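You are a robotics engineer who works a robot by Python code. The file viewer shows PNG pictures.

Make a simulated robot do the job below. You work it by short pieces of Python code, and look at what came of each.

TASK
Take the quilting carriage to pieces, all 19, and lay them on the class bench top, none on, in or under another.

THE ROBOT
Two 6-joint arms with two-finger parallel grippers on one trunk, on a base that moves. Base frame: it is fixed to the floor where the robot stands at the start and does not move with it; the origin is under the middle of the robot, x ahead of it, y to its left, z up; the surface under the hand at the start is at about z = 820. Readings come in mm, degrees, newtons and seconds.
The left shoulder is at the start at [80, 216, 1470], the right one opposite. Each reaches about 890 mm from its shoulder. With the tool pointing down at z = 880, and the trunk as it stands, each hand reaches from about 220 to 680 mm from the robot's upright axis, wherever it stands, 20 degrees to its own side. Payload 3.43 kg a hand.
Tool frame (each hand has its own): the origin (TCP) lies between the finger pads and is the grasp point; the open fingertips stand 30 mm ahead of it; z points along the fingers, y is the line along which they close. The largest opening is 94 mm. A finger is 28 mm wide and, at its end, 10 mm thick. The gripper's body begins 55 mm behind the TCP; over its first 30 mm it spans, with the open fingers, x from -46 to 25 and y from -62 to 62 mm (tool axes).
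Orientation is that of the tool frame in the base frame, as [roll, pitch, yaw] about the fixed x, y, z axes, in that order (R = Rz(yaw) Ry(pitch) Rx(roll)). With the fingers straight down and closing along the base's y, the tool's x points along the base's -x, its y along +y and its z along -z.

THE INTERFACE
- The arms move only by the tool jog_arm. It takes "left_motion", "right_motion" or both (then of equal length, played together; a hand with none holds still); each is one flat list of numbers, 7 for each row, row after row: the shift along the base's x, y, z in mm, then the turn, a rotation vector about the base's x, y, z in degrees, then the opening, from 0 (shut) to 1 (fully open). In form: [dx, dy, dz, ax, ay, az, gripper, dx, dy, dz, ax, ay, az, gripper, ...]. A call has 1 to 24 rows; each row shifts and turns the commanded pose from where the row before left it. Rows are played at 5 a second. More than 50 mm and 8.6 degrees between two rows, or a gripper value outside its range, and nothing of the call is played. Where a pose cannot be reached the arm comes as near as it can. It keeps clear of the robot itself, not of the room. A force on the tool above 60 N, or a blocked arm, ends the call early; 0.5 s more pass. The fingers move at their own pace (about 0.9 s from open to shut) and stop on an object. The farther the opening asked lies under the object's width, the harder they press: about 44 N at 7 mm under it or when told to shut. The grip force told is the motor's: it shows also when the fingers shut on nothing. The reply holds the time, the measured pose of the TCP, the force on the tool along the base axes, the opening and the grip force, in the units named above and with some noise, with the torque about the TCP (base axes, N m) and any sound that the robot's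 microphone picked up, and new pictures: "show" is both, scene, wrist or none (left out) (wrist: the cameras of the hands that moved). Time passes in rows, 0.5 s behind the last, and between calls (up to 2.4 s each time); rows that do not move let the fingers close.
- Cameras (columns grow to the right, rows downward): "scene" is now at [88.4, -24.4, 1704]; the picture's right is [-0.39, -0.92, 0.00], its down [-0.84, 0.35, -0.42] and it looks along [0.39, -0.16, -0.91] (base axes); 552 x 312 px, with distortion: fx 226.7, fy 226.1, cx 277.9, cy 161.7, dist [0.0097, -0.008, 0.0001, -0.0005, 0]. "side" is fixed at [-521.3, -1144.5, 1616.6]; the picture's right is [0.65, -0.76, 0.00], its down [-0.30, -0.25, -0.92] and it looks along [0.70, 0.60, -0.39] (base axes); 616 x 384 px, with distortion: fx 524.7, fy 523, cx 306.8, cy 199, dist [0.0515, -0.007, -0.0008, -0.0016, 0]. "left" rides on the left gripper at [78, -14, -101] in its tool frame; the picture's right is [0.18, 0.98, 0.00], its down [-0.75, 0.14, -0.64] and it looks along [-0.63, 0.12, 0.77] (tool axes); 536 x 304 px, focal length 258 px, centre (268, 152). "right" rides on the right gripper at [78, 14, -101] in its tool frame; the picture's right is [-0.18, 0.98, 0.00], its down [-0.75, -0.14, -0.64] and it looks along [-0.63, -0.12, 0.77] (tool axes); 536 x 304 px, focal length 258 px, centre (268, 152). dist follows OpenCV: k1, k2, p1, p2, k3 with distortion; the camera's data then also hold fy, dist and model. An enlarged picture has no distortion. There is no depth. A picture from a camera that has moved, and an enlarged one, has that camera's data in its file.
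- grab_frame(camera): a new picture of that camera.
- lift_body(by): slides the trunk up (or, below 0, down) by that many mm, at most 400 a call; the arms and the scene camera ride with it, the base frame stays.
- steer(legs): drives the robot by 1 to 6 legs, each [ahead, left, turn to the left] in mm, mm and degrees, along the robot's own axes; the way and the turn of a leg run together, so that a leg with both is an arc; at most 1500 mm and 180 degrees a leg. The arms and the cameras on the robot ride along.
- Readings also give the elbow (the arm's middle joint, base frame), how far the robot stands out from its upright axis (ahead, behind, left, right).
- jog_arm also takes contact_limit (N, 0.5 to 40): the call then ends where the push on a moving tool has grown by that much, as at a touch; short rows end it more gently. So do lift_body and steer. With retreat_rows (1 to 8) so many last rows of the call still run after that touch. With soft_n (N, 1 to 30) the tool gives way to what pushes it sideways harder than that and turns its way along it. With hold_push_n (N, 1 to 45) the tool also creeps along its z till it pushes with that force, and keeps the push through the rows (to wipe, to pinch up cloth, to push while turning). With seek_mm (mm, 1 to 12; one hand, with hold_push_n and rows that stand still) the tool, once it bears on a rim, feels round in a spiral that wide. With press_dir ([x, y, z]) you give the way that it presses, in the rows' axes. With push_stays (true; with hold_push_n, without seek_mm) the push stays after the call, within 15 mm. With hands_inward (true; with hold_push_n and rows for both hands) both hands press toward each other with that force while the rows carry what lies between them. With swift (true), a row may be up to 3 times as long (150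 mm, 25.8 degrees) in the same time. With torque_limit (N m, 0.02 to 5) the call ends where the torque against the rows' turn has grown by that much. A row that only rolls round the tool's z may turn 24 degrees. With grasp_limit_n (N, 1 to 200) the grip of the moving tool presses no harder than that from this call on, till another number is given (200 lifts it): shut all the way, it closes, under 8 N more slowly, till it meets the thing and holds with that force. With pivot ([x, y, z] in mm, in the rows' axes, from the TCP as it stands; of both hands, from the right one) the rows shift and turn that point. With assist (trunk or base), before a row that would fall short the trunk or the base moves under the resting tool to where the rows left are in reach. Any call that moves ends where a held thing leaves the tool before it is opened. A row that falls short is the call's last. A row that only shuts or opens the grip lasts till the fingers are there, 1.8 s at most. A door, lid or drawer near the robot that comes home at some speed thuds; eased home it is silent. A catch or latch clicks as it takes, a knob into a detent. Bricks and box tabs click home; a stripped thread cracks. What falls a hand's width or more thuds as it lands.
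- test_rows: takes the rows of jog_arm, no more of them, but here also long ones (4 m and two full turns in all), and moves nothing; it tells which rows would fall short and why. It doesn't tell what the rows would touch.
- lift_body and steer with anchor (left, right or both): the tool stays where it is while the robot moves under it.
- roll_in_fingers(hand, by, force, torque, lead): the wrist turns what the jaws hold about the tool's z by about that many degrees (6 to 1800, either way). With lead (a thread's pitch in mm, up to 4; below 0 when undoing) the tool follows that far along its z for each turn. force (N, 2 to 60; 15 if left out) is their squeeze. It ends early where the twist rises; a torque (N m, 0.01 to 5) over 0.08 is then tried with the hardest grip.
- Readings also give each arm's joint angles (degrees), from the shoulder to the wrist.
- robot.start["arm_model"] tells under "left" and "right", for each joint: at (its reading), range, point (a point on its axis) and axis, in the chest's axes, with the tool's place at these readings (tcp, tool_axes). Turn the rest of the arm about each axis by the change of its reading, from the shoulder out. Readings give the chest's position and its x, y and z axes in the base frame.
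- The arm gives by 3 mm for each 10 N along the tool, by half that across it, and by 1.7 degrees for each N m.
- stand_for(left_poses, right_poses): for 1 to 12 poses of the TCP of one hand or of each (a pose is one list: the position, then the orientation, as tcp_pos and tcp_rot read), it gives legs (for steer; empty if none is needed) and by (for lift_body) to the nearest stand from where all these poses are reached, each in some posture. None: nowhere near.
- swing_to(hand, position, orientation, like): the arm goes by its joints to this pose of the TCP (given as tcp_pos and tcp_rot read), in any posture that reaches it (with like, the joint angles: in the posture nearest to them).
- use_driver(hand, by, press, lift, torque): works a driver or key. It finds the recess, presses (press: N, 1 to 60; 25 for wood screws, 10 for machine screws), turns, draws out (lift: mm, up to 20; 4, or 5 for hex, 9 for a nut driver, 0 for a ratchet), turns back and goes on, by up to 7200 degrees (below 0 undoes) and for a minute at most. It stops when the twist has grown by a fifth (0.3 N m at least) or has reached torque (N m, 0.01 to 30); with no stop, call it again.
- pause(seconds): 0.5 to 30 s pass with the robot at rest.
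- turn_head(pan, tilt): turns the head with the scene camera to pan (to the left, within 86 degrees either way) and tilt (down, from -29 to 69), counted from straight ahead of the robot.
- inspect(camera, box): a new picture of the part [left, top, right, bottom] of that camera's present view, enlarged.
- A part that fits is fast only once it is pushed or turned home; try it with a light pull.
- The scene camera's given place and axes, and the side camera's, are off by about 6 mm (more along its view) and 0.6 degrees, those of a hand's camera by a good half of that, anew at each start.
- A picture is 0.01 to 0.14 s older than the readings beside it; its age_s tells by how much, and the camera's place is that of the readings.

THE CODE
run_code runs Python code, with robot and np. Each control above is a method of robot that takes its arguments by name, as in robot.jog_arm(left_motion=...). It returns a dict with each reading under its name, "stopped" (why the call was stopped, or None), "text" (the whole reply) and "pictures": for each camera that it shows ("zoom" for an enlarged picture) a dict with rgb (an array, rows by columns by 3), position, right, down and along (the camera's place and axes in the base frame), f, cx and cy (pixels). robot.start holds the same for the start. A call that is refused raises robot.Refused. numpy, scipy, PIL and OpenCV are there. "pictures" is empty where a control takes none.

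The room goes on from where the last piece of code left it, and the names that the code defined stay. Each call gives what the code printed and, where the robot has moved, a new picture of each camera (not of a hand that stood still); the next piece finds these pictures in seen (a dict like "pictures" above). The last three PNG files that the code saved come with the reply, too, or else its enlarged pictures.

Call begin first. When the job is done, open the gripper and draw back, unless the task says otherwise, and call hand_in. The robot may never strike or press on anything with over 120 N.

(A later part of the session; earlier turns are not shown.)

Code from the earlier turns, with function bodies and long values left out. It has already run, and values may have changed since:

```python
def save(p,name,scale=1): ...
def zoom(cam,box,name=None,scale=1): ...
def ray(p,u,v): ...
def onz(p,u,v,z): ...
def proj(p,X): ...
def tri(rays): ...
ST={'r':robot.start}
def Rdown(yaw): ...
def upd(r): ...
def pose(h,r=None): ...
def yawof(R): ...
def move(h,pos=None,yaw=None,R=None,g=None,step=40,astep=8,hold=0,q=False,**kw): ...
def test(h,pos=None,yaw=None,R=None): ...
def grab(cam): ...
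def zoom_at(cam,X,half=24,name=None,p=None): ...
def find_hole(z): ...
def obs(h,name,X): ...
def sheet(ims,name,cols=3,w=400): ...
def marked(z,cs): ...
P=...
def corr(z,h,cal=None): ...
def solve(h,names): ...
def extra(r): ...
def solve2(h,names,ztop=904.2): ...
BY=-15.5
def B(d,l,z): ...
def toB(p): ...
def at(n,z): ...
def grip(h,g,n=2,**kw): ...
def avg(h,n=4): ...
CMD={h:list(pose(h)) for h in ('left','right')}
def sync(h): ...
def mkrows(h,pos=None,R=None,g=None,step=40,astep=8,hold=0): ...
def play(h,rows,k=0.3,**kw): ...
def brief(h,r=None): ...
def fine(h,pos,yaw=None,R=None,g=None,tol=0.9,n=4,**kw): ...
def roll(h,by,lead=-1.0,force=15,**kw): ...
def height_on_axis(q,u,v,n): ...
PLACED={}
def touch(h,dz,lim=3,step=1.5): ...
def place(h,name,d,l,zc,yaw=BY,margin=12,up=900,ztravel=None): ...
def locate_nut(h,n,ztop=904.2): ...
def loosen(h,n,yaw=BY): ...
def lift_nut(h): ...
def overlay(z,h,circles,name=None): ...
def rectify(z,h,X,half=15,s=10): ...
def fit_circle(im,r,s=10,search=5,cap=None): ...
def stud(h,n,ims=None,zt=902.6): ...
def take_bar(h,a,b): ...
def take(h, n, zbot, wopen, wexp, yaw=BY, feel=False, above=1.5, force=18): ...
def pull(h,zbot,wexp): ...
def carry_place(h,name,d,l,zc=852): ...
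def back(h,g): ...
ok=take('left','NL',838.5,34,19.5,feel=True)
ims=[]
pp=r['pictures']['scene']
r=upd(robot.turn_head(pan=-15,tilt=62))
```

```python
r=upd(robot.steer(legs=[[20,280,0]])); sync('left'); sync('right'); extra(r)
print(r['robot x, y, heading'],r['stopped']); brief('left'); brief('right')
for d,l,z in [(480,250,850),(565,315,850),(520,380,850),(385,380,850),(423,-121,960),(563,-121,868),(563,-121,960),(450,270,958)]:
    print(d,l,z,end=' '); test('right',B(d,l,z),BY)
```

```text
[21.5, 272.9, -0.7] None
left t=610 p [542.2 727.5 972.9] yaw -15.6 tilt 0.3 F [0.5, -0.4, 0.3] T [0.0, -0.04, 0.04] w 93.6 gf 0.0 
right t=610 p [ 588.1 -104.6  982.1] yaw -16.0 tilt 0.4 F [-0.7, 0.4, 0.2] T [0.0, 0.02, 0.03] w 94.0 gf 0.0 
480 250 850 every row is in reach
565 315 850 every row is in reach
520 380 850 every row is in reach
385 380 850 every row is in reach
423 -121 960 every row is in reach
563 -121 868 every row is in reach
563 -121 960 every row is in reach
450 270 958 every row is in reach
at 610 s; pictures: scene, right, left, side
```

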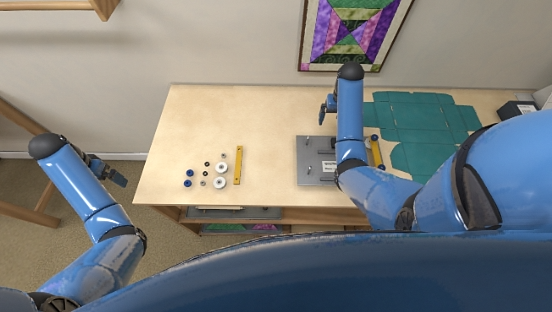

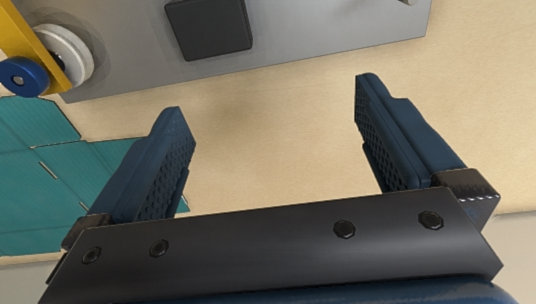

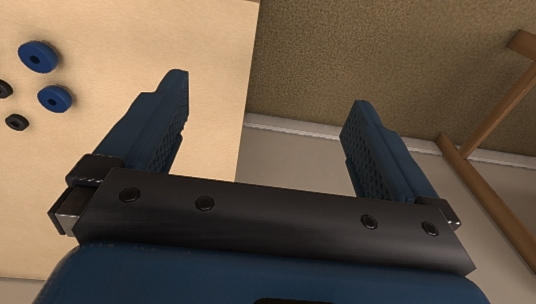

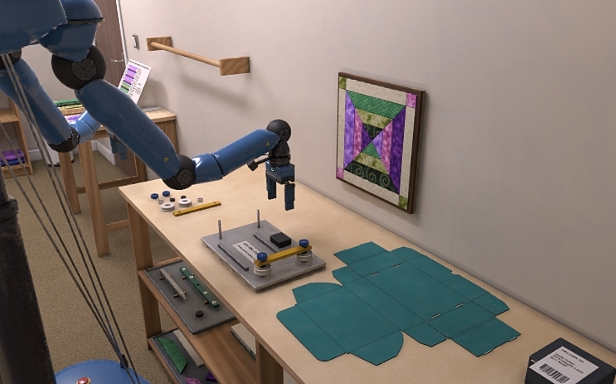

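```python
for n in ('NR','FR'):
    Xs=[]
    for yw in (BY,BY-60,BY-120,BY+50):
        move('right',at(n,960),yw,g=44/94,hold=2,q=True)
        X,z=locate_nut('right',n); Xs.append(X)
    print(n,'mean',np.mean(Xs,0),ST['r']['right_joint angles'])
    P[n+'_new']=np.mean(Xs,0)
```

```text
NR seen at [ 374.85 -229.28  904.2 ] was [ 375.4  -229.41  904.2 ]
NR seen at [ 375.02 -229.49  904.2 ] was [ 375.4  -229.41  904.2 ]
Traceback (most recent call last):
  File "code32", line 6, in <module>
    X,z=locate_nut('right',n); Xs.append(X)
        ~~~~~~~~~~^^^^^^^^^^^
  File "code16", line 10, in locate_nut
    X=onz(corr(z,h),*c,ztop); print(n,'seen at',X,'was',P[n]); return X,z
TypeError: Value after * must be an iterable, not NoneType
at 616 s; pictures: scene, right, side, 481_zoom.png, 484_zoom.png, 487_zoom.png
```

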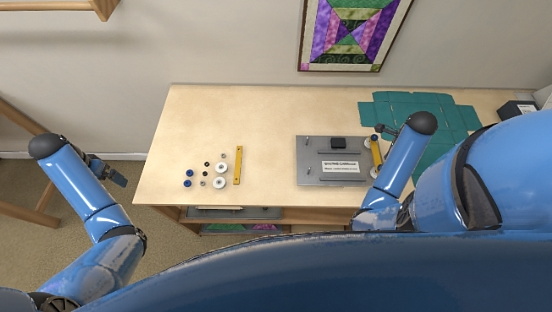

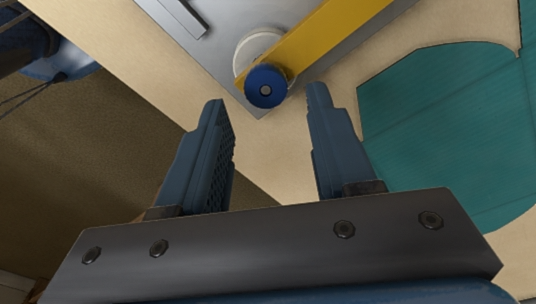

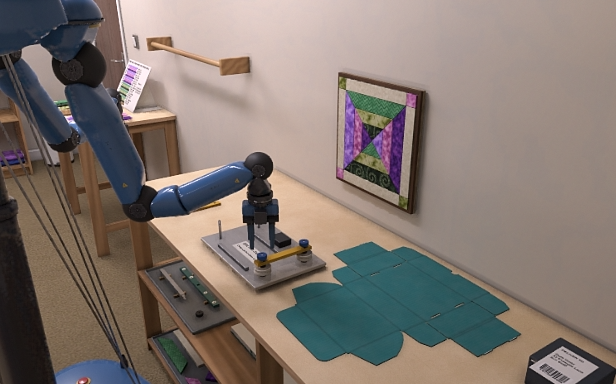

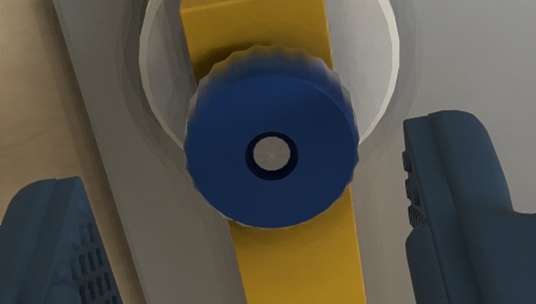

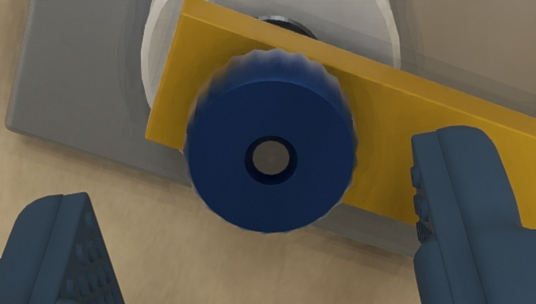

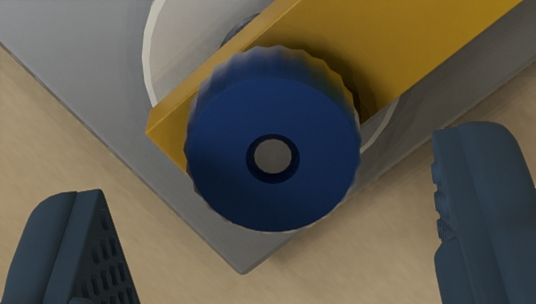

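```python
P['NR'][:2]=[375.1,-229.4]
print(ST['r']['right_joint angles'])
if loosen('right','NR',yaw=BY-90):
    r=roll('right',-1800,lead=-1.25)
z=zoom_at('right',P['NR']+[0,0,5],half=30,name='a.png')
```

```text
[46.0, 9.3, 0.0, 104.8, 0.0, -113.9, 89.5]
right t=617 p [ 375.6 -229.3  945.5] yaw -105.3 tilt 0.1 F [0.0, 0.0, 0.1] T [0.01, 0.01, -0.03] w 43.7 gf 0.2 
right t=619 p [ 375.3 -229.6  919.8] yaw -105.5 tilt 0.1 F [-0.4, -0.7, -0.1] T [-0.01, 0.01, -0.03] w 43.7 gf 0.1 
right t=621 p [ 375.5 -229.5  919.4] yaw -105.5 tilt 0.1 F [-1.4, 1.0, -2.4] T [0.0, -0.01, -0.01] w 27.3 gf 44.1 
right t=624 p [ 377.4 -230.   920.1] yaw -75.6 tilt 0.2 F [3.6, -0.6, 1.1] T [-0.06, 0.02, -0.19] w 26.9 gf 44.1 
right t=625 p [ 377.9 -229.7  920.2] yaw -45.2 tilt 0.2 F [5.4, 1.3, -0.1] T [-0.05, 0.01, 0.0] w 26.9 gf 44.7 
   >> fingers rolled: -870.0 | strokes: 6
right t=688 p [ 376.4 -227.6  924.2] yaw 104.7 tilt 0.5 F [0.7, 0.3, 0.8] T [-0.02, -0.03, 0.03] w 42.1 gf 0.1
at 688 s; pictures: scene, right, side, a.png
```

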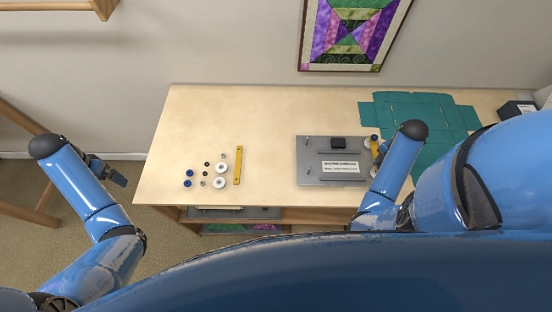

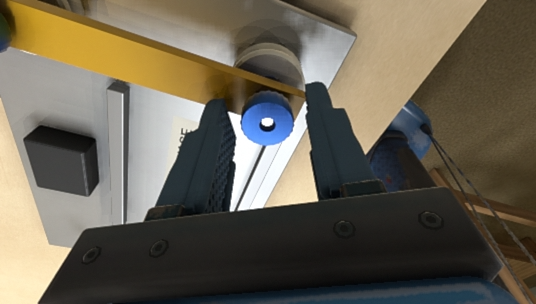

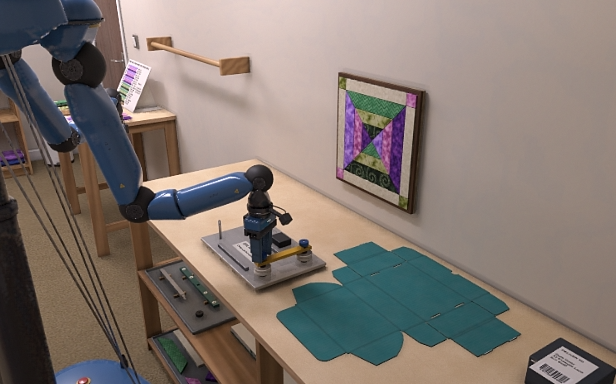

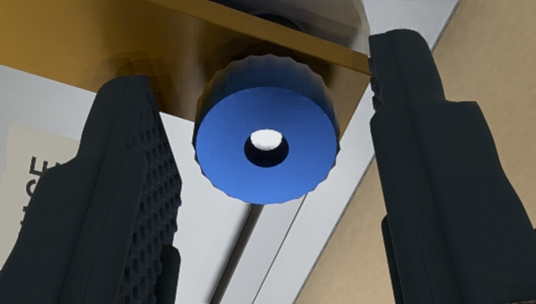

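```python
r=upd(robot.lift_body(by=40)); sync('left'); sync('right'); brief('right')
move('right',at('NR',950),-45,g=44/94,q=True)
fine('right',at('NR',940),-45)
r=fine('right',at('NR',924),-45,step=10,contact_limit=8)
if not r['stopped']:
    r=roll('right',-1200,lead=-1.25)
z=zoom_at('right',P['NR']+[0,0,5],half=30,name='a.png')
```

```text
right t=689 p [ 376.8 -227.9  964.1] yaw 104.7 tilt 0.5 F [0.4, 0.3, 0.4] T [0.02, -0.01, -0.05] w 42.1 gf 0.0 
right t=695 p [ 375.7 -229.9  940. ] yaw -45.1 tilt 0.0 F [-0.6, 0.6, -0.1] T [0.0, 0.02, 0.01] w 44.6 gf 0.1 
right t=696 p [ 375.  -229.1  923.8] yaw -44.6 tilt 0.2 F [-0.1, 0.0, -0.4] T [0.0, -0.02, 0.01] w 44.6 gf 0.1 
   >> fingers rolled: -690.0 | strokes: 5 | stopped: it has come off its thread and is still held
right t=745 p [ 377.5 -227.4  931.4] yaw 105.8 tilt 0.6 F [-0.1, -1.2, -0.9] T [0.02, 0.03, -0.01] w 27.9 gf 11.8 STOP
at 745 s; pictures: scene, right, left, side, a.png
```

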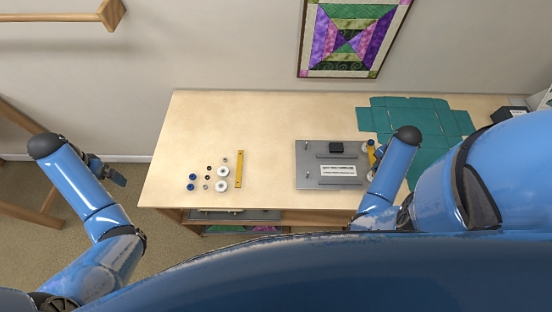

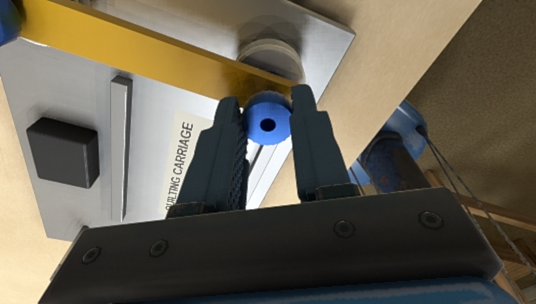

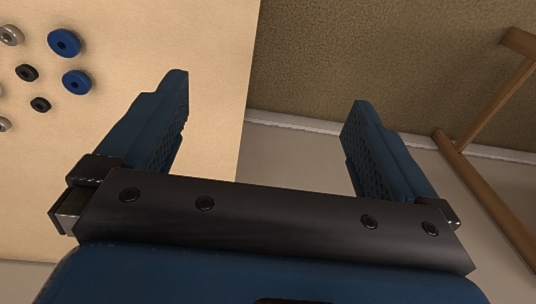

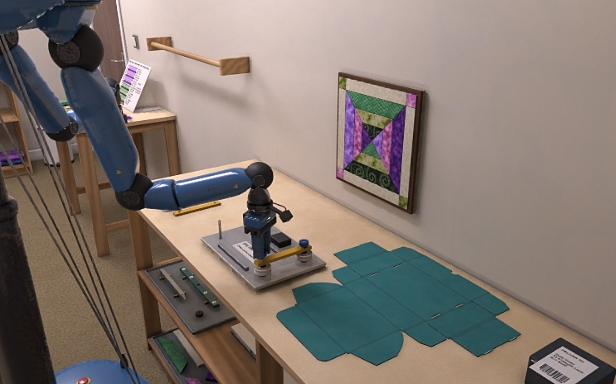

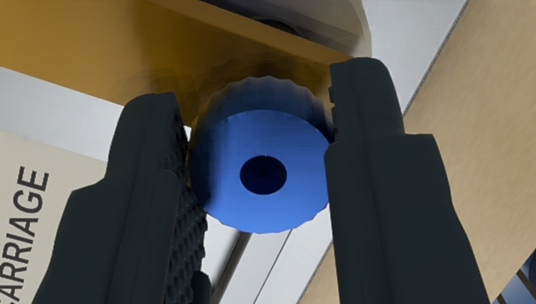

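```python
def carry_place(h,name,d,l,zc=852,z=965):
    p=CMD[h][0].copy()
    if p[2]<z-3: p[2]=z; move(h,p,q=True)
    r=move(h,B(490,260,z),BY,step=35,q=True)
    if r['stopped'] or np.linalg.norm(pose(h)[0]-B(490,260,z))>6: brief(h); return False
    r=place(h,name,d,l,zc,ztravel=915,up=915)
    return name in PLACED
def back(h,g):
    move(h,B(480,270,960),BY,g=g,q=True)
ims=[]
if lift_nut('right'):
    ims.append(grab('right')['rgb'])
    if carry_place('right','nut3',555,320,zc=853):
        ims.append(grab('right')['rgb'])
        back('right',44/94)
        Xs=[]
        for yw in (BY,BY+50,BY-60):
            move('right',at('FR',960),yw,hold=2,q=True)
            try:
                X,z=locate_nut('right','FR'); Xs.append(X)
            except Exception as e: print('none')
sheet(ims,'a.png',cols=2,w=536)
```

```text
right t=747 p [ 376.7 -226.3  956.5] yaw 105.8 tilt 0.6 F [-0.1, -0.6, -0.1] T [0.01, 0.03, 0.0] w 27.4 gf 17.0 
right t=748 p [ 376.7 -227.8  969.8] yaw 105.8 tilt 0.6 F [0.6, -1.4, 0.3] T [-0.02, -0.03, 0.03] w 27.4 gf 17.0 
right t=754 p [620.1 160.2 865.2] yaw -15.4 tilt 0.2 F [0.1, 0.1, -0.1] T [0.0, 0.0, 0.01] w 27.4 gf 16.4 
   >> stopped in row 13 (right hand): the force on the tool changed by as much as was asked; the commanded pose now lies on the row's line, as far along as the tool got
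right t=758 p [619.7 160.5 854.6] yaw -15.4 tilt 0.2 F [0.0, -0.1, 0.3] T [0.0, -0.03, 0.01] w 27.4 gf 16.8 STOP
right t=759 p [620.  158.2 852.5] yaw -15.4 tilt 0.2 F [-1.1, 0.1, -0.5] T [0.01, 0.0, -0.01] w 39.8 gf 0.1 
right t=760 p [620.6 162.2 914.7] yaw -15.4 tilt 0.2 F [0.3, -0.3, -0.2] T [-0.02, -0.02, 0.02] w 39.8 gf 0.1 
FR seen at [ 508.88 -267.95  904.2 ] was [ 510.36 -267.32  904.2 ]
FR seen at [ 508.93 -267.12  904.2 ] was [ 510.36 -267.32  904.2 ]
FR seen at [ 509.53 -266.87  904.2 ] was [ 510.36 -267.32  904.2 ]
at 770 s; pictures: scene, right, side, a.png
```

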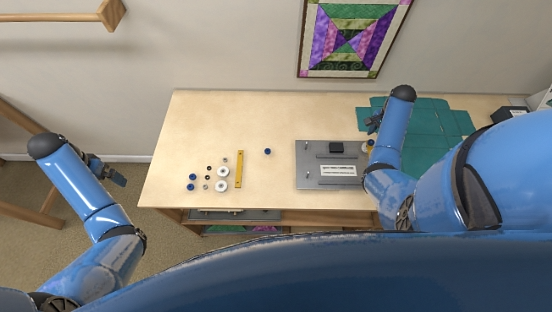

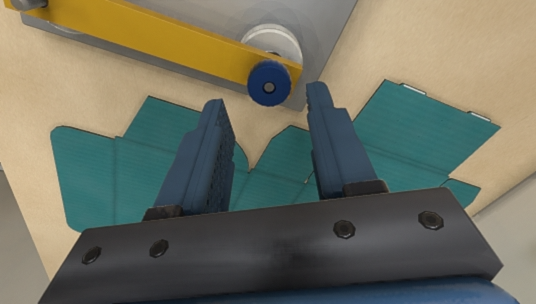

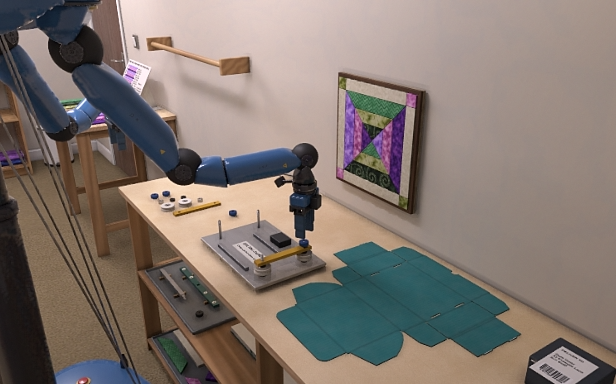

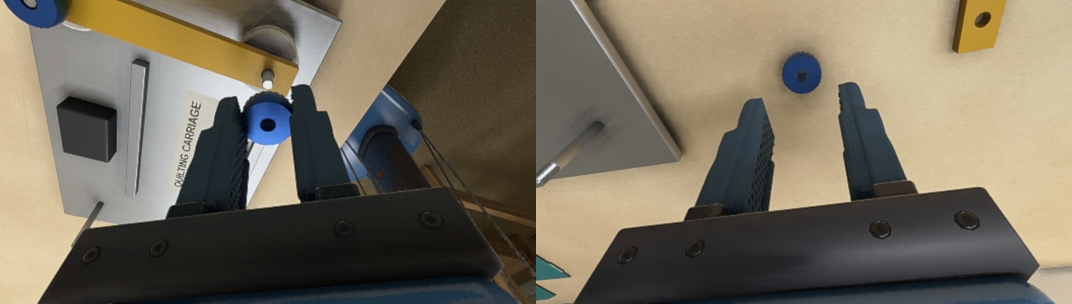

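```python
P['FR'][:2]=[509.3,-267.3]
if loosen('right','FR',yaw=BY-90):
    r=roll('right',-1800,lead=-1.25)
    if not r['stopped']:
        zc=pose('right')[0][2]
        fine('right',at('FR',zc),-45,g=43/94)
        r=roll('right',-1200,lead=-1.25)
z=zoom_at('right',P['FR']+[0,0,5],half=30,name='a.png')
```

```text
right t=771 p [ 509.3 -268.   945.7] yaw -105.7 tilt 0.1 F [0.3, 0.7, 0.0] T [0.03, -0.05, -0.02] w 43.3 gf 0.1 
right t=773 p [ 509.2 -266.9  921. ] yaw -105.5 tilt 0.2 F [0.8, 0.3, -0.1] T [-0.01, 0.0, 0.01] w 43.3 gf 0.1 
right t=774 p [ 511.1 -267.4  921.3] yaw -105.4 tilt 0.2 F [2.8, -1.6, -0.6] T [0.0, -0.04, 0.0] w 27.3 gf 44.1 
right t=777 p [ 510.5 -268.   921.2] yaw -75.7 tilt 0.3 F [3.7, -0.5, 0.5] T [-0.05, -0.17, -0.18] w 27.2 gf 43.6 
right t=779 p [ 512.3 -267.   920.5] yaw -45.6 tilt 0.4 F [6.0, -0.4, 2.7] T [0.0, -0.22, -0.01] w 27.2 gf 43.3 
   >> fingers rolled: -880.0 | strokes: 6
right t=840 p [ 512.5 -265.9  923.5] yaw 115.4 tilt 0.2 F [0.3, -0.2, 0.6] T [0.01, -0.01, 0.0] w 42.6 gf 0.0 
right t=847 p [ 507.7 -267.3  923.3] yaw -45.0 tilt 0.3 F [0.7, -0.6, 0.6] T [-0.01, -0.01, 0.0] w 42.6 gf 0.1 
   >> fingers rolled: -690.0 | strokes: 5 | stopped: it has come off its thread and is still held
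right t=895 p [ 510.2 -265.8  931. ] yaw 105.4 tilt 0.3 F [0.5, 1.1, 0.3] T [-0.01, -0.05, 0.01] w 27.5 gf 12.0 STOP
at 895 s; pictures: scene, right, side, a.png
```

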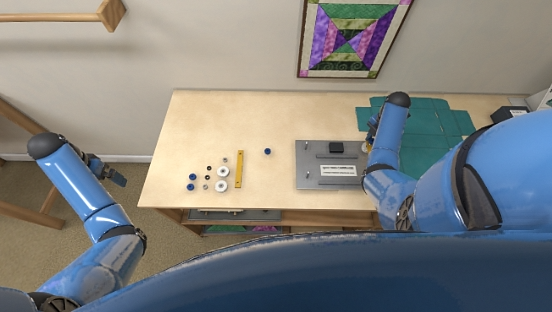

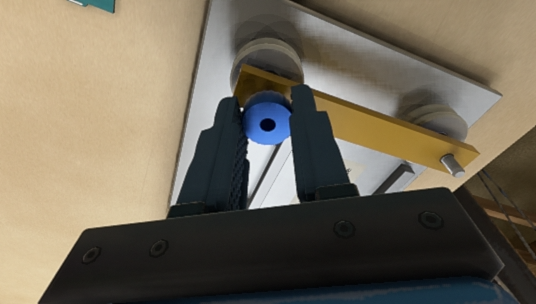

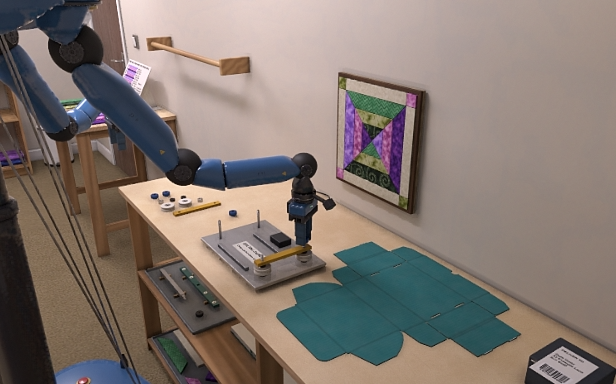

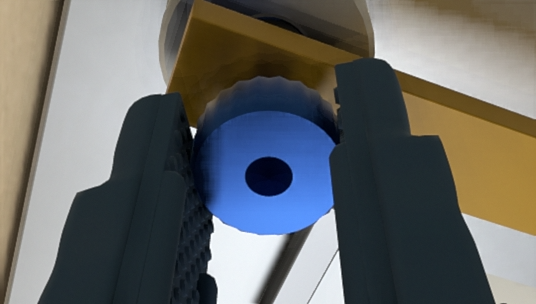

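```python
ims=[];ims2=[]
if lift_nut('right'):
    ims.append(grab('right')['rgb'])
    if carry_place('right','nut4',510,320,zc=853):
        ims.append(grab('right')['rgb'])
        back('right',44/94)
        for n in ('FR','NR'):
            Xs=[]
            for yw in (BY,BY+60,BY-60):
                move('right',at(n,958),yw,hold=2,q=True); Xs.append(stud('right',n,ims2,zt=904))
            print(n,np.mean(Xs,0))
        sheet(ims2,'b.png',cols=3,w=300)
sheet(ims,'a.png',cols=2,w=536)
```

```text
right t=897 p [ 508.9 -266.2  955.4] yaw 105.4 tilt 0.3 F [0.1, 0.1, -0.5] T [-0.01, -0.01, 0.01] w 27.2 gf 16.5 
right t=898 p [ 511.4 -265.8  970.5] yaw 105.4 tilt 0.2 F [0.2, -1.1, -0.6] T [-0.02, -0.05, 0.0] w 27.2 gf 17.2 
right t=904 p [577.4 172.  864.3] yaw -15.5 tilt 0.1 F [-0.3, 0.9, -0.5] T [0.01, 0.01, 0.04] w 27.2 gf 16.3 
   >> stopped in row 13 (right hand): the force on the tool changed by as much as was asked; the commanded pose now lies on the row's line, as far along as the tool got
right t=907 p [578.4 171.1 853. ] yaw -15.5 tilt 0.1 F [-0.9, -0.6, 0.2] T [-0.03, 0.03, 0.03] w 27.2 gf 16.9 STOP
right t=908 p [577.8 172.8 852.7] yaw -15.5 tilt 0.1 F [0.3, -0.2, 1.0] T [0.01, -0.04, 0.0] w 39.3 gf 0.1 
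right t=910 p [577.9 173.1 916.1] yaw -15.5 tilt 0.1 F [0.3, 0.4, -0.3] T [-0.02, 0.01, -0.03] w 39.3 gf 0.0 
FR offset [-0.   0.2] score 4.4 r 3.05
FR offset [-0.6 -1.3] score 5.0 r 2.90
FR offset [0.6 0.7] score 4.8 r 2.90
FR [ 509.3  -267.43]
NR offset [-0.8  1.2] score 3.8 r 2.90
NR offset [0.9 0.8] score 5.0 r 3.05
NR offset [0.3 1.5] score 4.9 r 2.90
NR [ 375.23 -228.23]
at 928 s; pictures: scene, right, side, b.png, a.png
```

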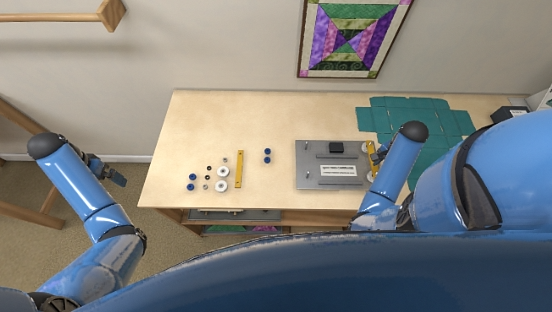

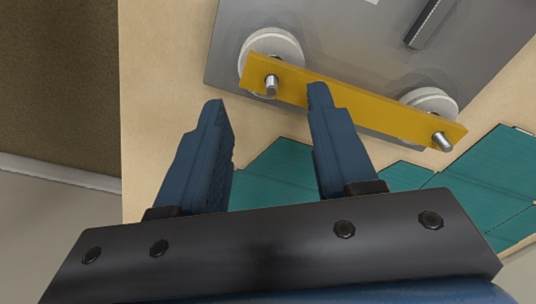

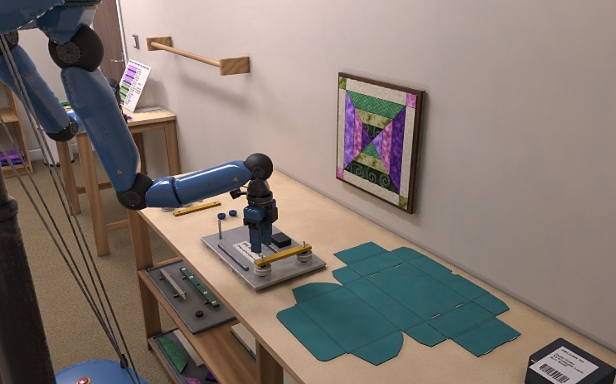

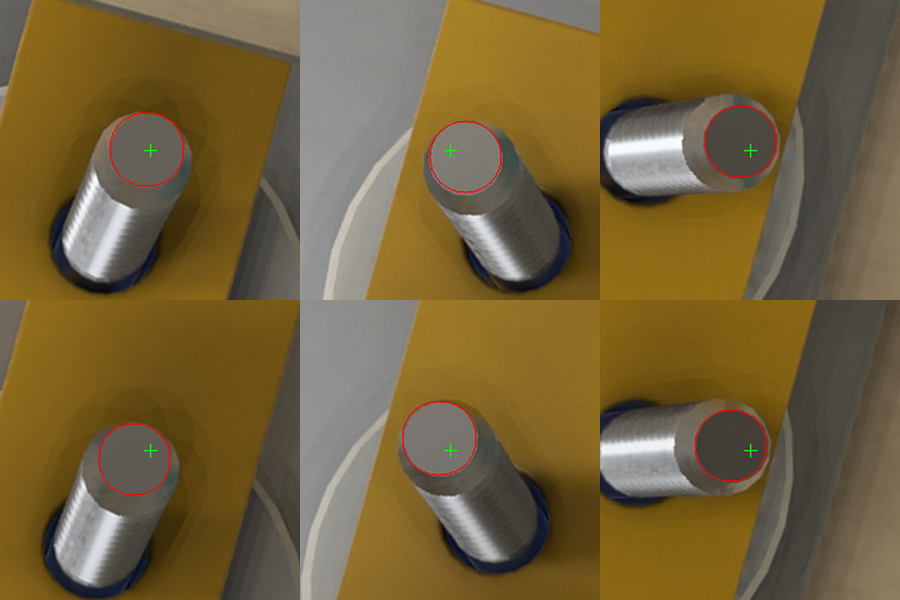

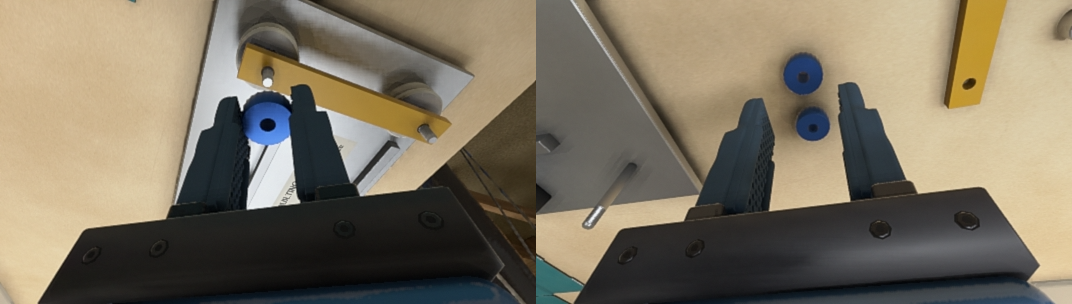

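```python
P['FR'][:2]=[509.9,-267.2]; P['NR'][:2]=[375.6,-228.7]
def take_bar(h,a,b):
    M=(P[a]+P[b])/2; yw=np.degrees(np.arctan2(*(P[b]-P[a])[[1,0]]))
    move(h,np.r_[M[:2],955],yw,g=44/94,q=True)
    fine(h,np.r_[M[:2],930],yw)
    r=fine(h,np.r_[M[:2],907],yw,step=10,contact_limit=8)
    if r['stopped']: return False
    r=grip(h,0,n=5,grasp_limit_n=25)
    if not 15<r[h+'_grip_width']<30: return False
    r=play(h,[[0,0,2.5,0,0,0,0]]*12,contact_limit=8); brief(h)
    if r['stopped']: return False
    r=play(h,[[0,0,10,0,0,0,0]]*3,contact_limit=8); brief(h)
    return not r['stopped']
ok=take_bar('right','NR','FR'); print(ok)
ps=grab('side'); zs=zoom('side',[230,205,340,285],'b.png',1.5)
```

```text
right t=930 p [ 442.9 -248.7  929.6] yaw -15.9 tilt 0.2 F [0.6, -0.9, 0.1] T [0.03, 0.02, -0.02] w 44.4 gf 0.0 
right t=931 p [ 442.  -248.4  907.2] yaw -15.9 tilt 0.2 F [-0.7, 0.0, 0.3] T [-0.04, 0.02, 0.0] w 44.4 gf 0.1 
right t=934 p [ 442.5 -248.2  907.4] yaw -15.9 tilt 0.3 F [-0.2, 0.4, -0.4] T [0.02, 0.02, 0.01] w 23.1 gf 25.7 
right t=937 p [ 443.  -248.6  938.4] yaw -15.9 tilt 0.2 F [-0.2, 1.1, -2.0] T [-0.02, -0.02, -0.01] w 23.1 gf 25.8 
right t=938 p [ 441.2 -246.8  967.7] yaw -15.9 tilt 0.1 F [-0.2, -0.1, 0.1] T [-0.01, 0.0, 0.01] w 23.1 gf 25.9 
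True
at 938 s; pictures: scene, right, side, b.png
```

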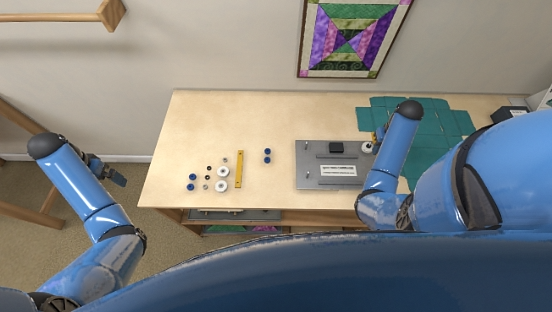

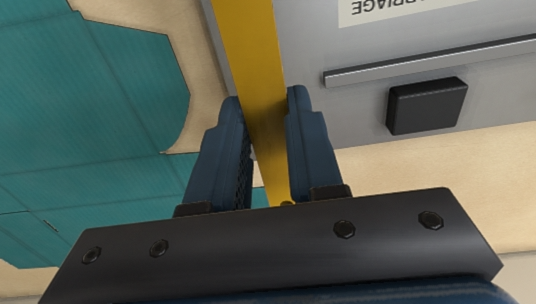

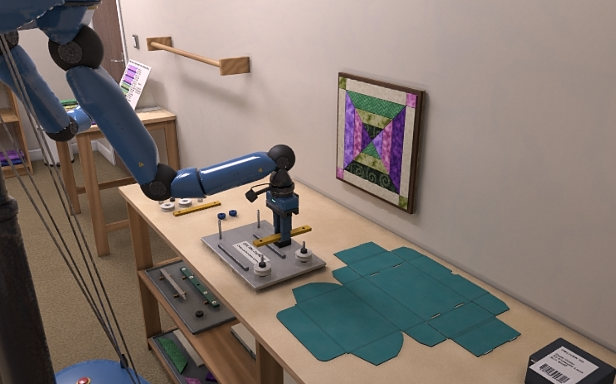

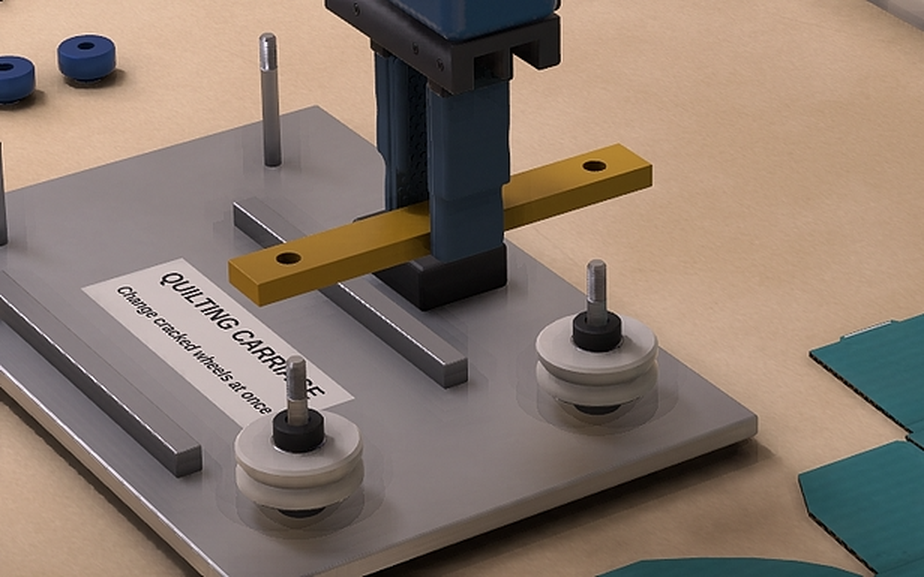

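```python
ims=[]
if carry_place('right','bar2',480,256,zc=851):
    ims.append(grab('right')['rgb'])
    back('right',34/94)
    if take('right','NR',867,34,19.5,feel=True):
        ims.append(grab('right')['rgb'])
        if carry_place('right','sp5',515,385):
            ims.append(grab('right')['rgb'])
sheet(ims,'a.png',cols=2,w=536)
```

```text
right t=943 p [530.6 118.6 862.2] yaw -15.5 tilt 0.4 F [0.0, -0.7, -1.5] T [-0.02, 0.0, -0.01] w 23.1 gf 26.1 
   >> stopped in row 13 (right hand): the force on the tool changed by as much as was asked; the commanded pose now lies on the row's line, as far along as the tool got
right t=946 p [530.1 117.1 851.5] yaw -15.7 tilt 0.1 F [0.3, 0.3, -1.9] T [-0.02, -0.01, 0.0] w 23.1 gf 25.5 STOP
right t=947 p [530.2 117.4 851.4] yaw -15.7 tilt 0.0 F [0.4, 0.5, 0.0] T [0.0, 0.01, -0.03] w 35.2 gf 0.1 
right t=949 p [528.1 117.3 913.5] yaw -15.7 tilt 0.1 F [0.0, 0.0, -0.7] T [-0.01, -0.05, -0.01] w 35.2 gf 0.0 
right t=954 p [ 375.5 -228.8  938.6] yaw -15.5 tilt 0.2 F [0.6, 0.2, 0.2] T [0.01, 0.02, 0.0] w 34.2 gf 0.2 
right t=957 p [ 376.2 -228.3  903.4] yaw -15.5 tilt 0.2 F [-0.6, -0.6, -0.6] T [-0.01, 0.01, 0.04] w 34.2 gf 0.1 
   >> stopped in row 10 (right hand): the force on the tool changed by as much as was asked; the commanded pose now lies on the row's line, as far along as the tool got
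right t=959 p [ 374.1 -228.   897.8] yaw -15.5 tilt 0.3 F [-0.6, -1.7, 1.2] T [-0.01, -0.02, -0.02] w 34.2 gf 0.4 STOP
floor at 867.4
right t=962 p [ 375.2 -228.7  898. ] yaw -15.6 tilt 0.4 F [0.1, -0.3, -0.1] T [0.02, -0.01, -0.03] w 34.2 gf 0.1 
right t=964 p [ 375.5 -228.6  898.3] yaw -15.6 tilt 0.3 F [0.2, -0.3, 1.2] T [0.01, 0.06, 0.02] w 18.9 gf 15.8 
right t=967 p [ 375.9 -228.3  943.8] yaw -15.6 tilt 0.3 F [-0.3, 0.2, -0.3] T [0.0, -0.01, -0.01] w 18.9 gf 16.0 
right t=968 p [ 375.1 -228.2  958.8] yaw -15.6 tilt 0.4 F [0.3, 1.4, -0.2] T [-0.01, 0.01, 0.01] w 18.9 gf 16.0 
right t=974 p [600.9 232.4 865.1] yaw -15.0 tilt 0.1 F [-0.2, -0.1, 0.9] T [-0.01, -0.02, 0.01] w 18.9 gf 15.9 
   >> stopped in row 14 (right hand): the force on the tool changed by as much as was asked; the commanded pose now lies on the row's line, as far along as the tool got
right t=978 p [600.6 232.3 849.8] yaw -15.0 tilt 0.0 F [-0.6, 0.2, 0.8] T [0.01, 0.01, 0.01] w 18.9 gf 15.8 STOP
right t=979 p [600.9 232.3 849.4] yaw -15.0 tilt 0.0 F [0.2, -0.8, -0.1] T [0.02, -0.03, 0.0] w 31.1 gf 0.1 
right t=981 p [598.7 234.6 914.6] yaw -15.0 tilt 0.0 F [-0.9, 0.5, -1.2] T [-0.02, -0.02, 0.0] w 31.1 gf 0.1
at 981 s; pictures: scene, right, side, a.png
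```

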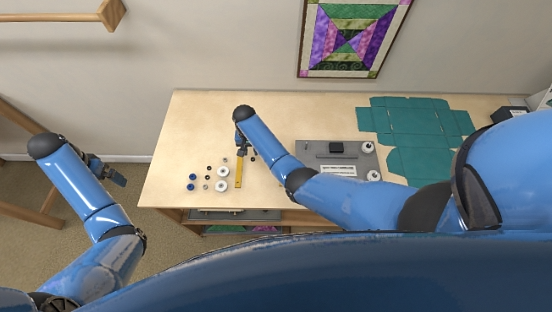

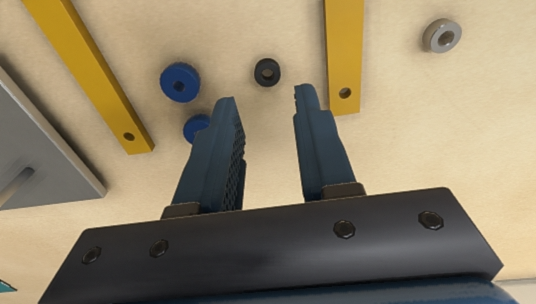

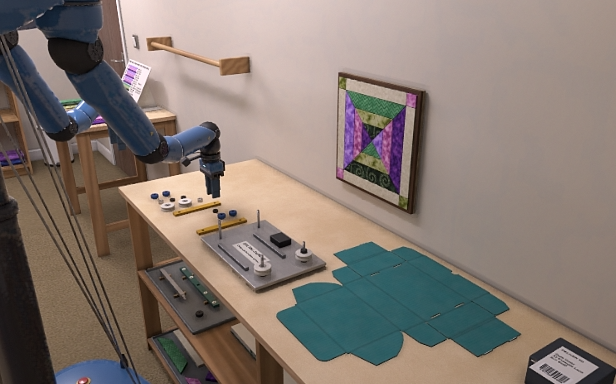

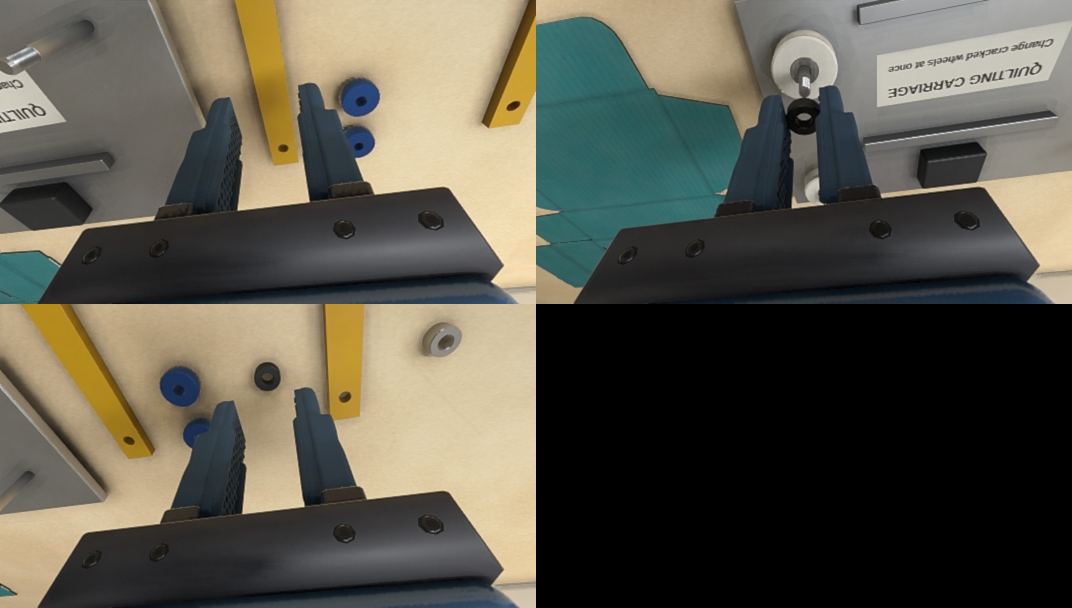

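```python
ims=[]
def job(h,n,name,zbot,wopen,wexp,d,l,**kw):
    back(h,wopen/94)
    if not take(h,n,zbot,wopen,wexp,**kw): print('TAKE FAILED'); return False
    ims.append(grab(h)['rgb'])
    if not carry_place(h,name,d,l): print('PLACE FAILED'); return False
    ims.append(grab(h)['rgb']); return True
ok=job('right','FR','sp6',867,34,19.5,470,385,feel=True) and job('right','NR','wh3',850.5,66,49.5,450,322,yaw=BY-90,above=1.0)
print(ok); sheet(ims,'a.png',cols=2,w=536)
```

```text
right t=986 p [ 509.9 -266.7  938.2] yaw -15.6 tilt 0.0 F [0.6, 0.3, 0.0] T [0.01, 0.0, -0.01] w 34.2 gf 0.0 
right t=990 p [ 508.4 -265.9  903.3] yaw -15.6 tilt 0.0 F [0.3, 0.2, 0.3] T [0.01, 0.02, -0.02] w 34.2 gf 0.1 
   >> stopped in row 8 (right hand): the force on the tool changed by as much as was asked; the commanded pose now lies on the row's line, as far along as the tool got
right t=992 p [ 510.2 -267.8  898. ] yaw -15.6 tilt 0.0 F [-0.1, -0.8, 0.5] T [-0.04, 0.0, -0.03] w 34.2 gf 0.0 STOP
floor at 867.6
right t=993 p [ 509.4 -267.9  899.2] yaw -15.6 tilt 0.0 F [-0.3, 0.9, 0.9] T [0.02, 0.02, 0.01] w 34.2 gf 0.1 
right t=995 p [ 509.4 -266.3  899.6] yaw -15.6 tilt 0.1 F [0.4, 1.3, -0.2] T [0.04, 0.03, -0.01] w 19.3 gf 16.2 
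right t=998 p [ 509.7 -265.8  945. ] yaw -15.6 tilt 0.1 F [0.7, 0.5, 0.6] T [-0.02, 0.03, -0.03] w 19.3 gf 15.5 
right t=999 p [ 510.5 -266.1  958. ] yaw -15.6 tilt 0.1 F [-0.4, 0.0, 0.7] T [0.02, -0.03, 0.02] w 19.3 gf 15.3 
right t=1006 p [555.3 245.6 865.7] yaw -15.0 tilt 0.4 F [-0.4, 0.5, -0.4] T [-0.01, 0.02, 0.01] w 19.3 gf 15.2 
   >> stopped in row 14 (right hand): the force on the tool changed by as much as was asked; the commanded pose now lies on the row's line, as far along as the tool got
right t=1009 p [556.7 246.2 851.6] yaw -15.0 tilt 0.4 F [0.4, 0.0, -0.2] T [-0.04, -0.03, 0.01] w 19.3 gf 15.7 STOP
right t=1010 p [556.2 246.  851.2] yaw -15.0 tilt 0.4 F [0.4, -0.3, 0.0] T [-0.01, -0.03, -0.01] w 31.2 gf 0.1 
right t=1012 p [554.3 246.3 912.9] yaw -15.0 tilt 0.4 F [-0.4, 0.1, 0.5] T [0.01, 0.01, -0.02] w 31.2 gf 0.1 
right t=1017 p [ 374.9 -228.8  939.2] yaw -105.7 tilt 0.3 F [-0.1, 0.3, -0.2] T [0.02, -0.01, 0.04] w 66.4 gf 0.0 
right t=1020 p [ 376.1 -228.4  881.6] yaw -105.8 tilt 0.1 F [-0.5, 0.1, -0.1] T [-0.05, -0.01, 0.0] w 66.4 gf 0.0 
right t=1022 p [ 376.4 -228.3  882.1] yaw -105.8 tilt 0.1 F [-0.2, 0.8, 0.4] T [-0.02, 0.0, -0.03] w 49.3 gf 16.6 
right t=1026 p [ 375.5 -228.9  941.1] yaw -105.8 tilt 0.1 F [-0.4, 0.2, -0.4] T [-0.01, 0.04, -0.01] w 49.3 gf 16.6 
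right t=1028 p [ 373.8 -228.2  956.9] yaw -105.8 tilt 0.1 F [-0.2, 0.2, -0.1] T [0.02, -0.01, 0.01] w 49.3 gf 16.8 
right t=1033 p [521.2 189.8 863.3] yaw -15.6 tilt 0.2 F [0.3, -0.4, -0.8] T [0.01, 0.01, -0.02] w 49.3 gf 16.8 
   >> stopped in row 14 (right hand): the force on the tool changed by as much as was asked; the commanded pose now lies on the row's line, as far along as the tool got
right t=1036 p [521.1 190.1 850.8] yaw -15.6 tilt 0.1 F [0.8, -0.1, 0.9] T [-0.04, -0.01, -0.02] w 49.3 gf 16.2 STOP
right t=1038 p [520.6 190.9 850.1] yaw -15.6 tilt 0.1 F [0.8, -0.3, 0.4] T [0.0, 0.01, -0.01] w 61.1 gf 0.0 
right t=1040 p [520.4 190.3 916.4] yaw -15.6 tilt 0.1 F [0.0, -0.4, 0.1] T [0.01, 0.0, -0.03] w 61.1 gf 0.0 
True
at 1040 s; pictures: scene, right, side, a.png
```

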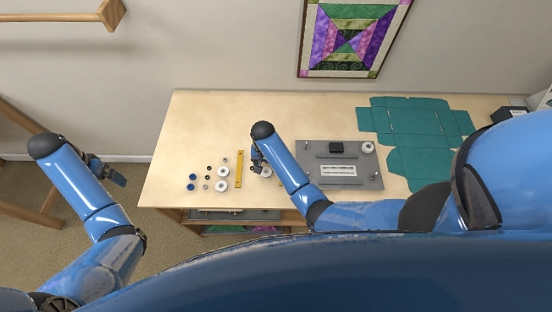

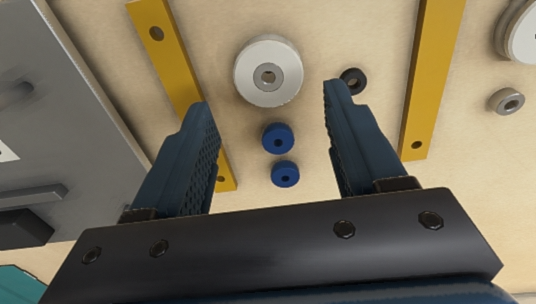

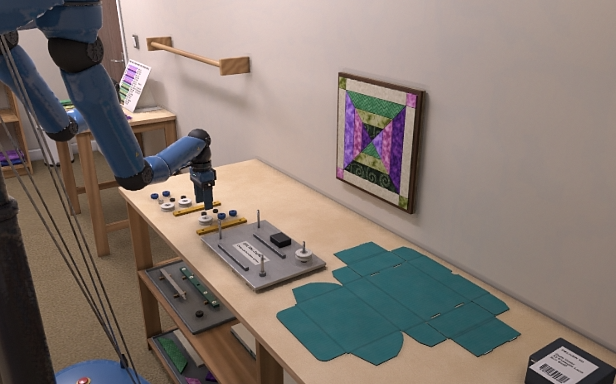

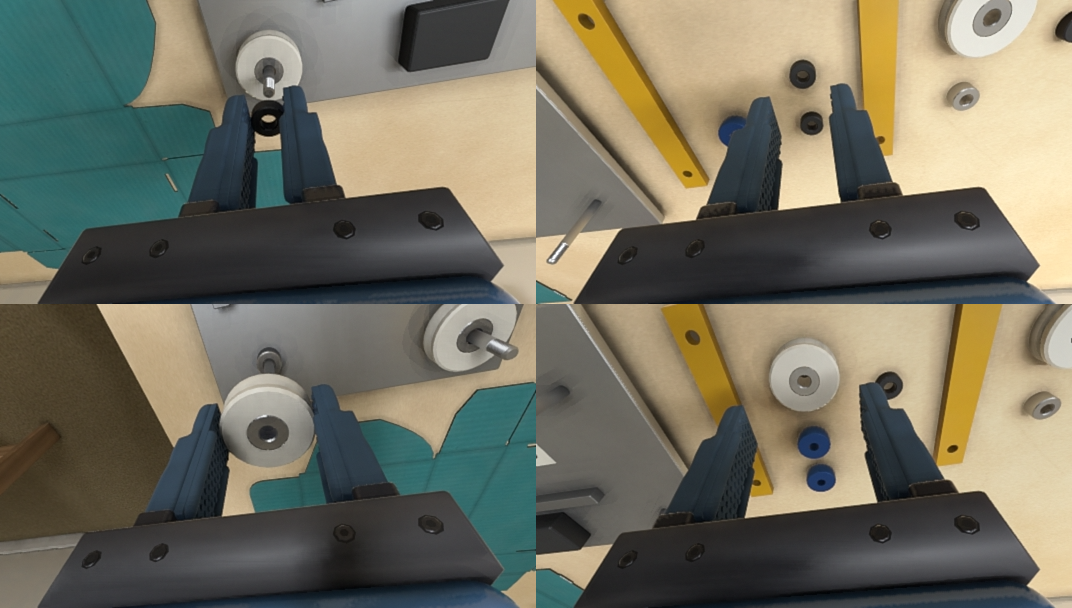

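```python
ims=[]
ok=job('right','FR','wh4',850.5,66,49.5,383,322,yaw=BY-90,above=1.0) and job('right','NR','sp7',838.5,34,19.5,425,386,feel=True)
print(ok); sheet(ims,'a.png',cols=2,w=536)
```

```text
right t=1045 p [ 510.1 -267.5  937.5] yaw -105.5 tilt 0.3 F [-0.8, 0.0, -0.3] T [0.03, 0.01, 0.06] w 66.1 gf 0.1 
right t=1049 p [ 509.7 -267.5  880.7] yaw -105.5 tilt 0.3 F [-0.2, 0.3, 0.6] T [0.03, -0.01, 0.04] w 66.1 gf 0.1 
right t=1051 p [ 510.1 -267.4  880.8] yaw -105.5 tilt 0.2 F [3.3, -0.5, 0.7] T [0.02, -0.06, 0.02] w 49.3 gf 16.9 
right t=1055 p [ 508.7 -266.2  942.6] yaw -105.5 tilt 0.1 F [0.2, -0.2, -0.9] T [0.0, 0.02, -0.02] w 49.3 gf 16.2 
right t=1056 p [ 509.8 -267.4  957.6] yaw -105.5 tilt 0.1 F [0.7, -0.5, 0.0] T [0.03, 0.03, 0.0] w 49.3 gf 16.1 
right t=1062 p [454.7 208.9 863.9] yaw -15.6 tilt 0.2 F [-0.4, -0.3, -1.2] T [-0.02, 0.0, 0.02] w 49.3 gf 16.4 
   >> stopped in row 13 (right hand): the force on the tool changed by as much as was asked; the commanded pose now lies on the row's line, as far along as the tool got
right t=1065 p [454.8 209.2 851.6] yaw -15.6 tilt 0.2 F [-0.2, -1.1, 1.3] T [0.02, 0.02, 0.0] w 49.3 gf 16.6 STOP
right t=1067 p [455.  209.2 851.3] yaw -15.6 tilt 0.2 F [0.2, -0.6, 0.7] T [-0.01, -0.01, -0.01] w 61.5 gf 0.1 
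right t=1068 p [453.3 208.7 914.7] yaw -15.6 tilt 0.1 F [0.4, 0.4, -0.5] T [0.04, 0.02, 0.0] w 61.5 gf 0.1 
right t=1073 p [ 376.3 -228.2  937. ] yaw -15.4 tilt 0.2 F [-0.2, 0.1, -0.2] T [-0.04, 0.02, 0.01] w 34.3 gf 0.0 
right t=1077 p [ 375.9 -228.9  876.6] yaw -15.4 tilt 0.2 F [-0.2, -0.2, -0.3] T [0.01, -0.04, 0.03] w 34.3 gf 0.1 
   >> stopped in row 9 (right hand): the force on the tool changed by as much as was asked; the commanded pose now lies on the row's line, as far along as the tool got
right t=1080 p [ 375.6 -228.7  867.1] yaw -15.4 tilt 0.3 F [0.0, -0.3, 0.5] T [0.01, 0.0, 0.0] w 34.3 gf 0.1 STOP
floor at 836.7
right t=1081 p [ 376.  -228.3  868.1] yaw -15.4 tilt 0.3 F [-0.3, -0.3, -0.3] T [0.03, -0.01, 0.03] w 34.3 gf 0.1 
right t=1083 p [ 376.3 -228.4  868.4] yaw -16.0 tilt 0.3 F [-0.1, 0.2, 0.0] T [-0.01, -0.01, 0.0] w 19.3 gf 15.7 
right t=1088 p [ 376.  -227.7  941.8] yaw -16.0 tilt 0.3 F [1.1, 0.7, 0.2] T [-0.02, 0.03, 0.01] w 19.3 gf 15.2 
right t=1088 p [ 376.  -229.2  958.7] yaw -16.0 tilt 0.3 F [-0.8, -0.1, -1.0] T [-0.01, 0.0, -0.02] w 19.3 gf 15.4 
right t=1095 p [512.2 259.7 864. ] yaw -15.4 tilt 0.4 F [1.5, -0.1, -0.3] T [0.02, 0.0, -0.01] w 19.3 gf 15.8 
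   >> stopped in row 14 (right hand): the force on the tool changed by as much as was asked; the commanded pose now lies on the row's line, as far along as the tool got
right t=1098 p [513.4 258.4 850.8] yaw -15.4 tilt 0.4 F [0.0, -0.4, 0.5] T [-0.02, -0.04, -0.02] w 19.3 gf 15.4 STOP
right t=1100 p [513.5 258.5 850.5] yaw -15.4 tilt 0.3 F [0.7, 0.1, 0.8] T [0.01, 0.01, -0.01] w 31.2 gf 0.1 
right t=1101 p [513.5 258.1 916.4] yaw -15.4 tilt 0.2 F [-0.2, 0.7, -0.8] T [0.0, 0.02, 0.0] w 31.2 gf 0.0 
True
at 1101 s; pictures: scene, right, side, a.png
```

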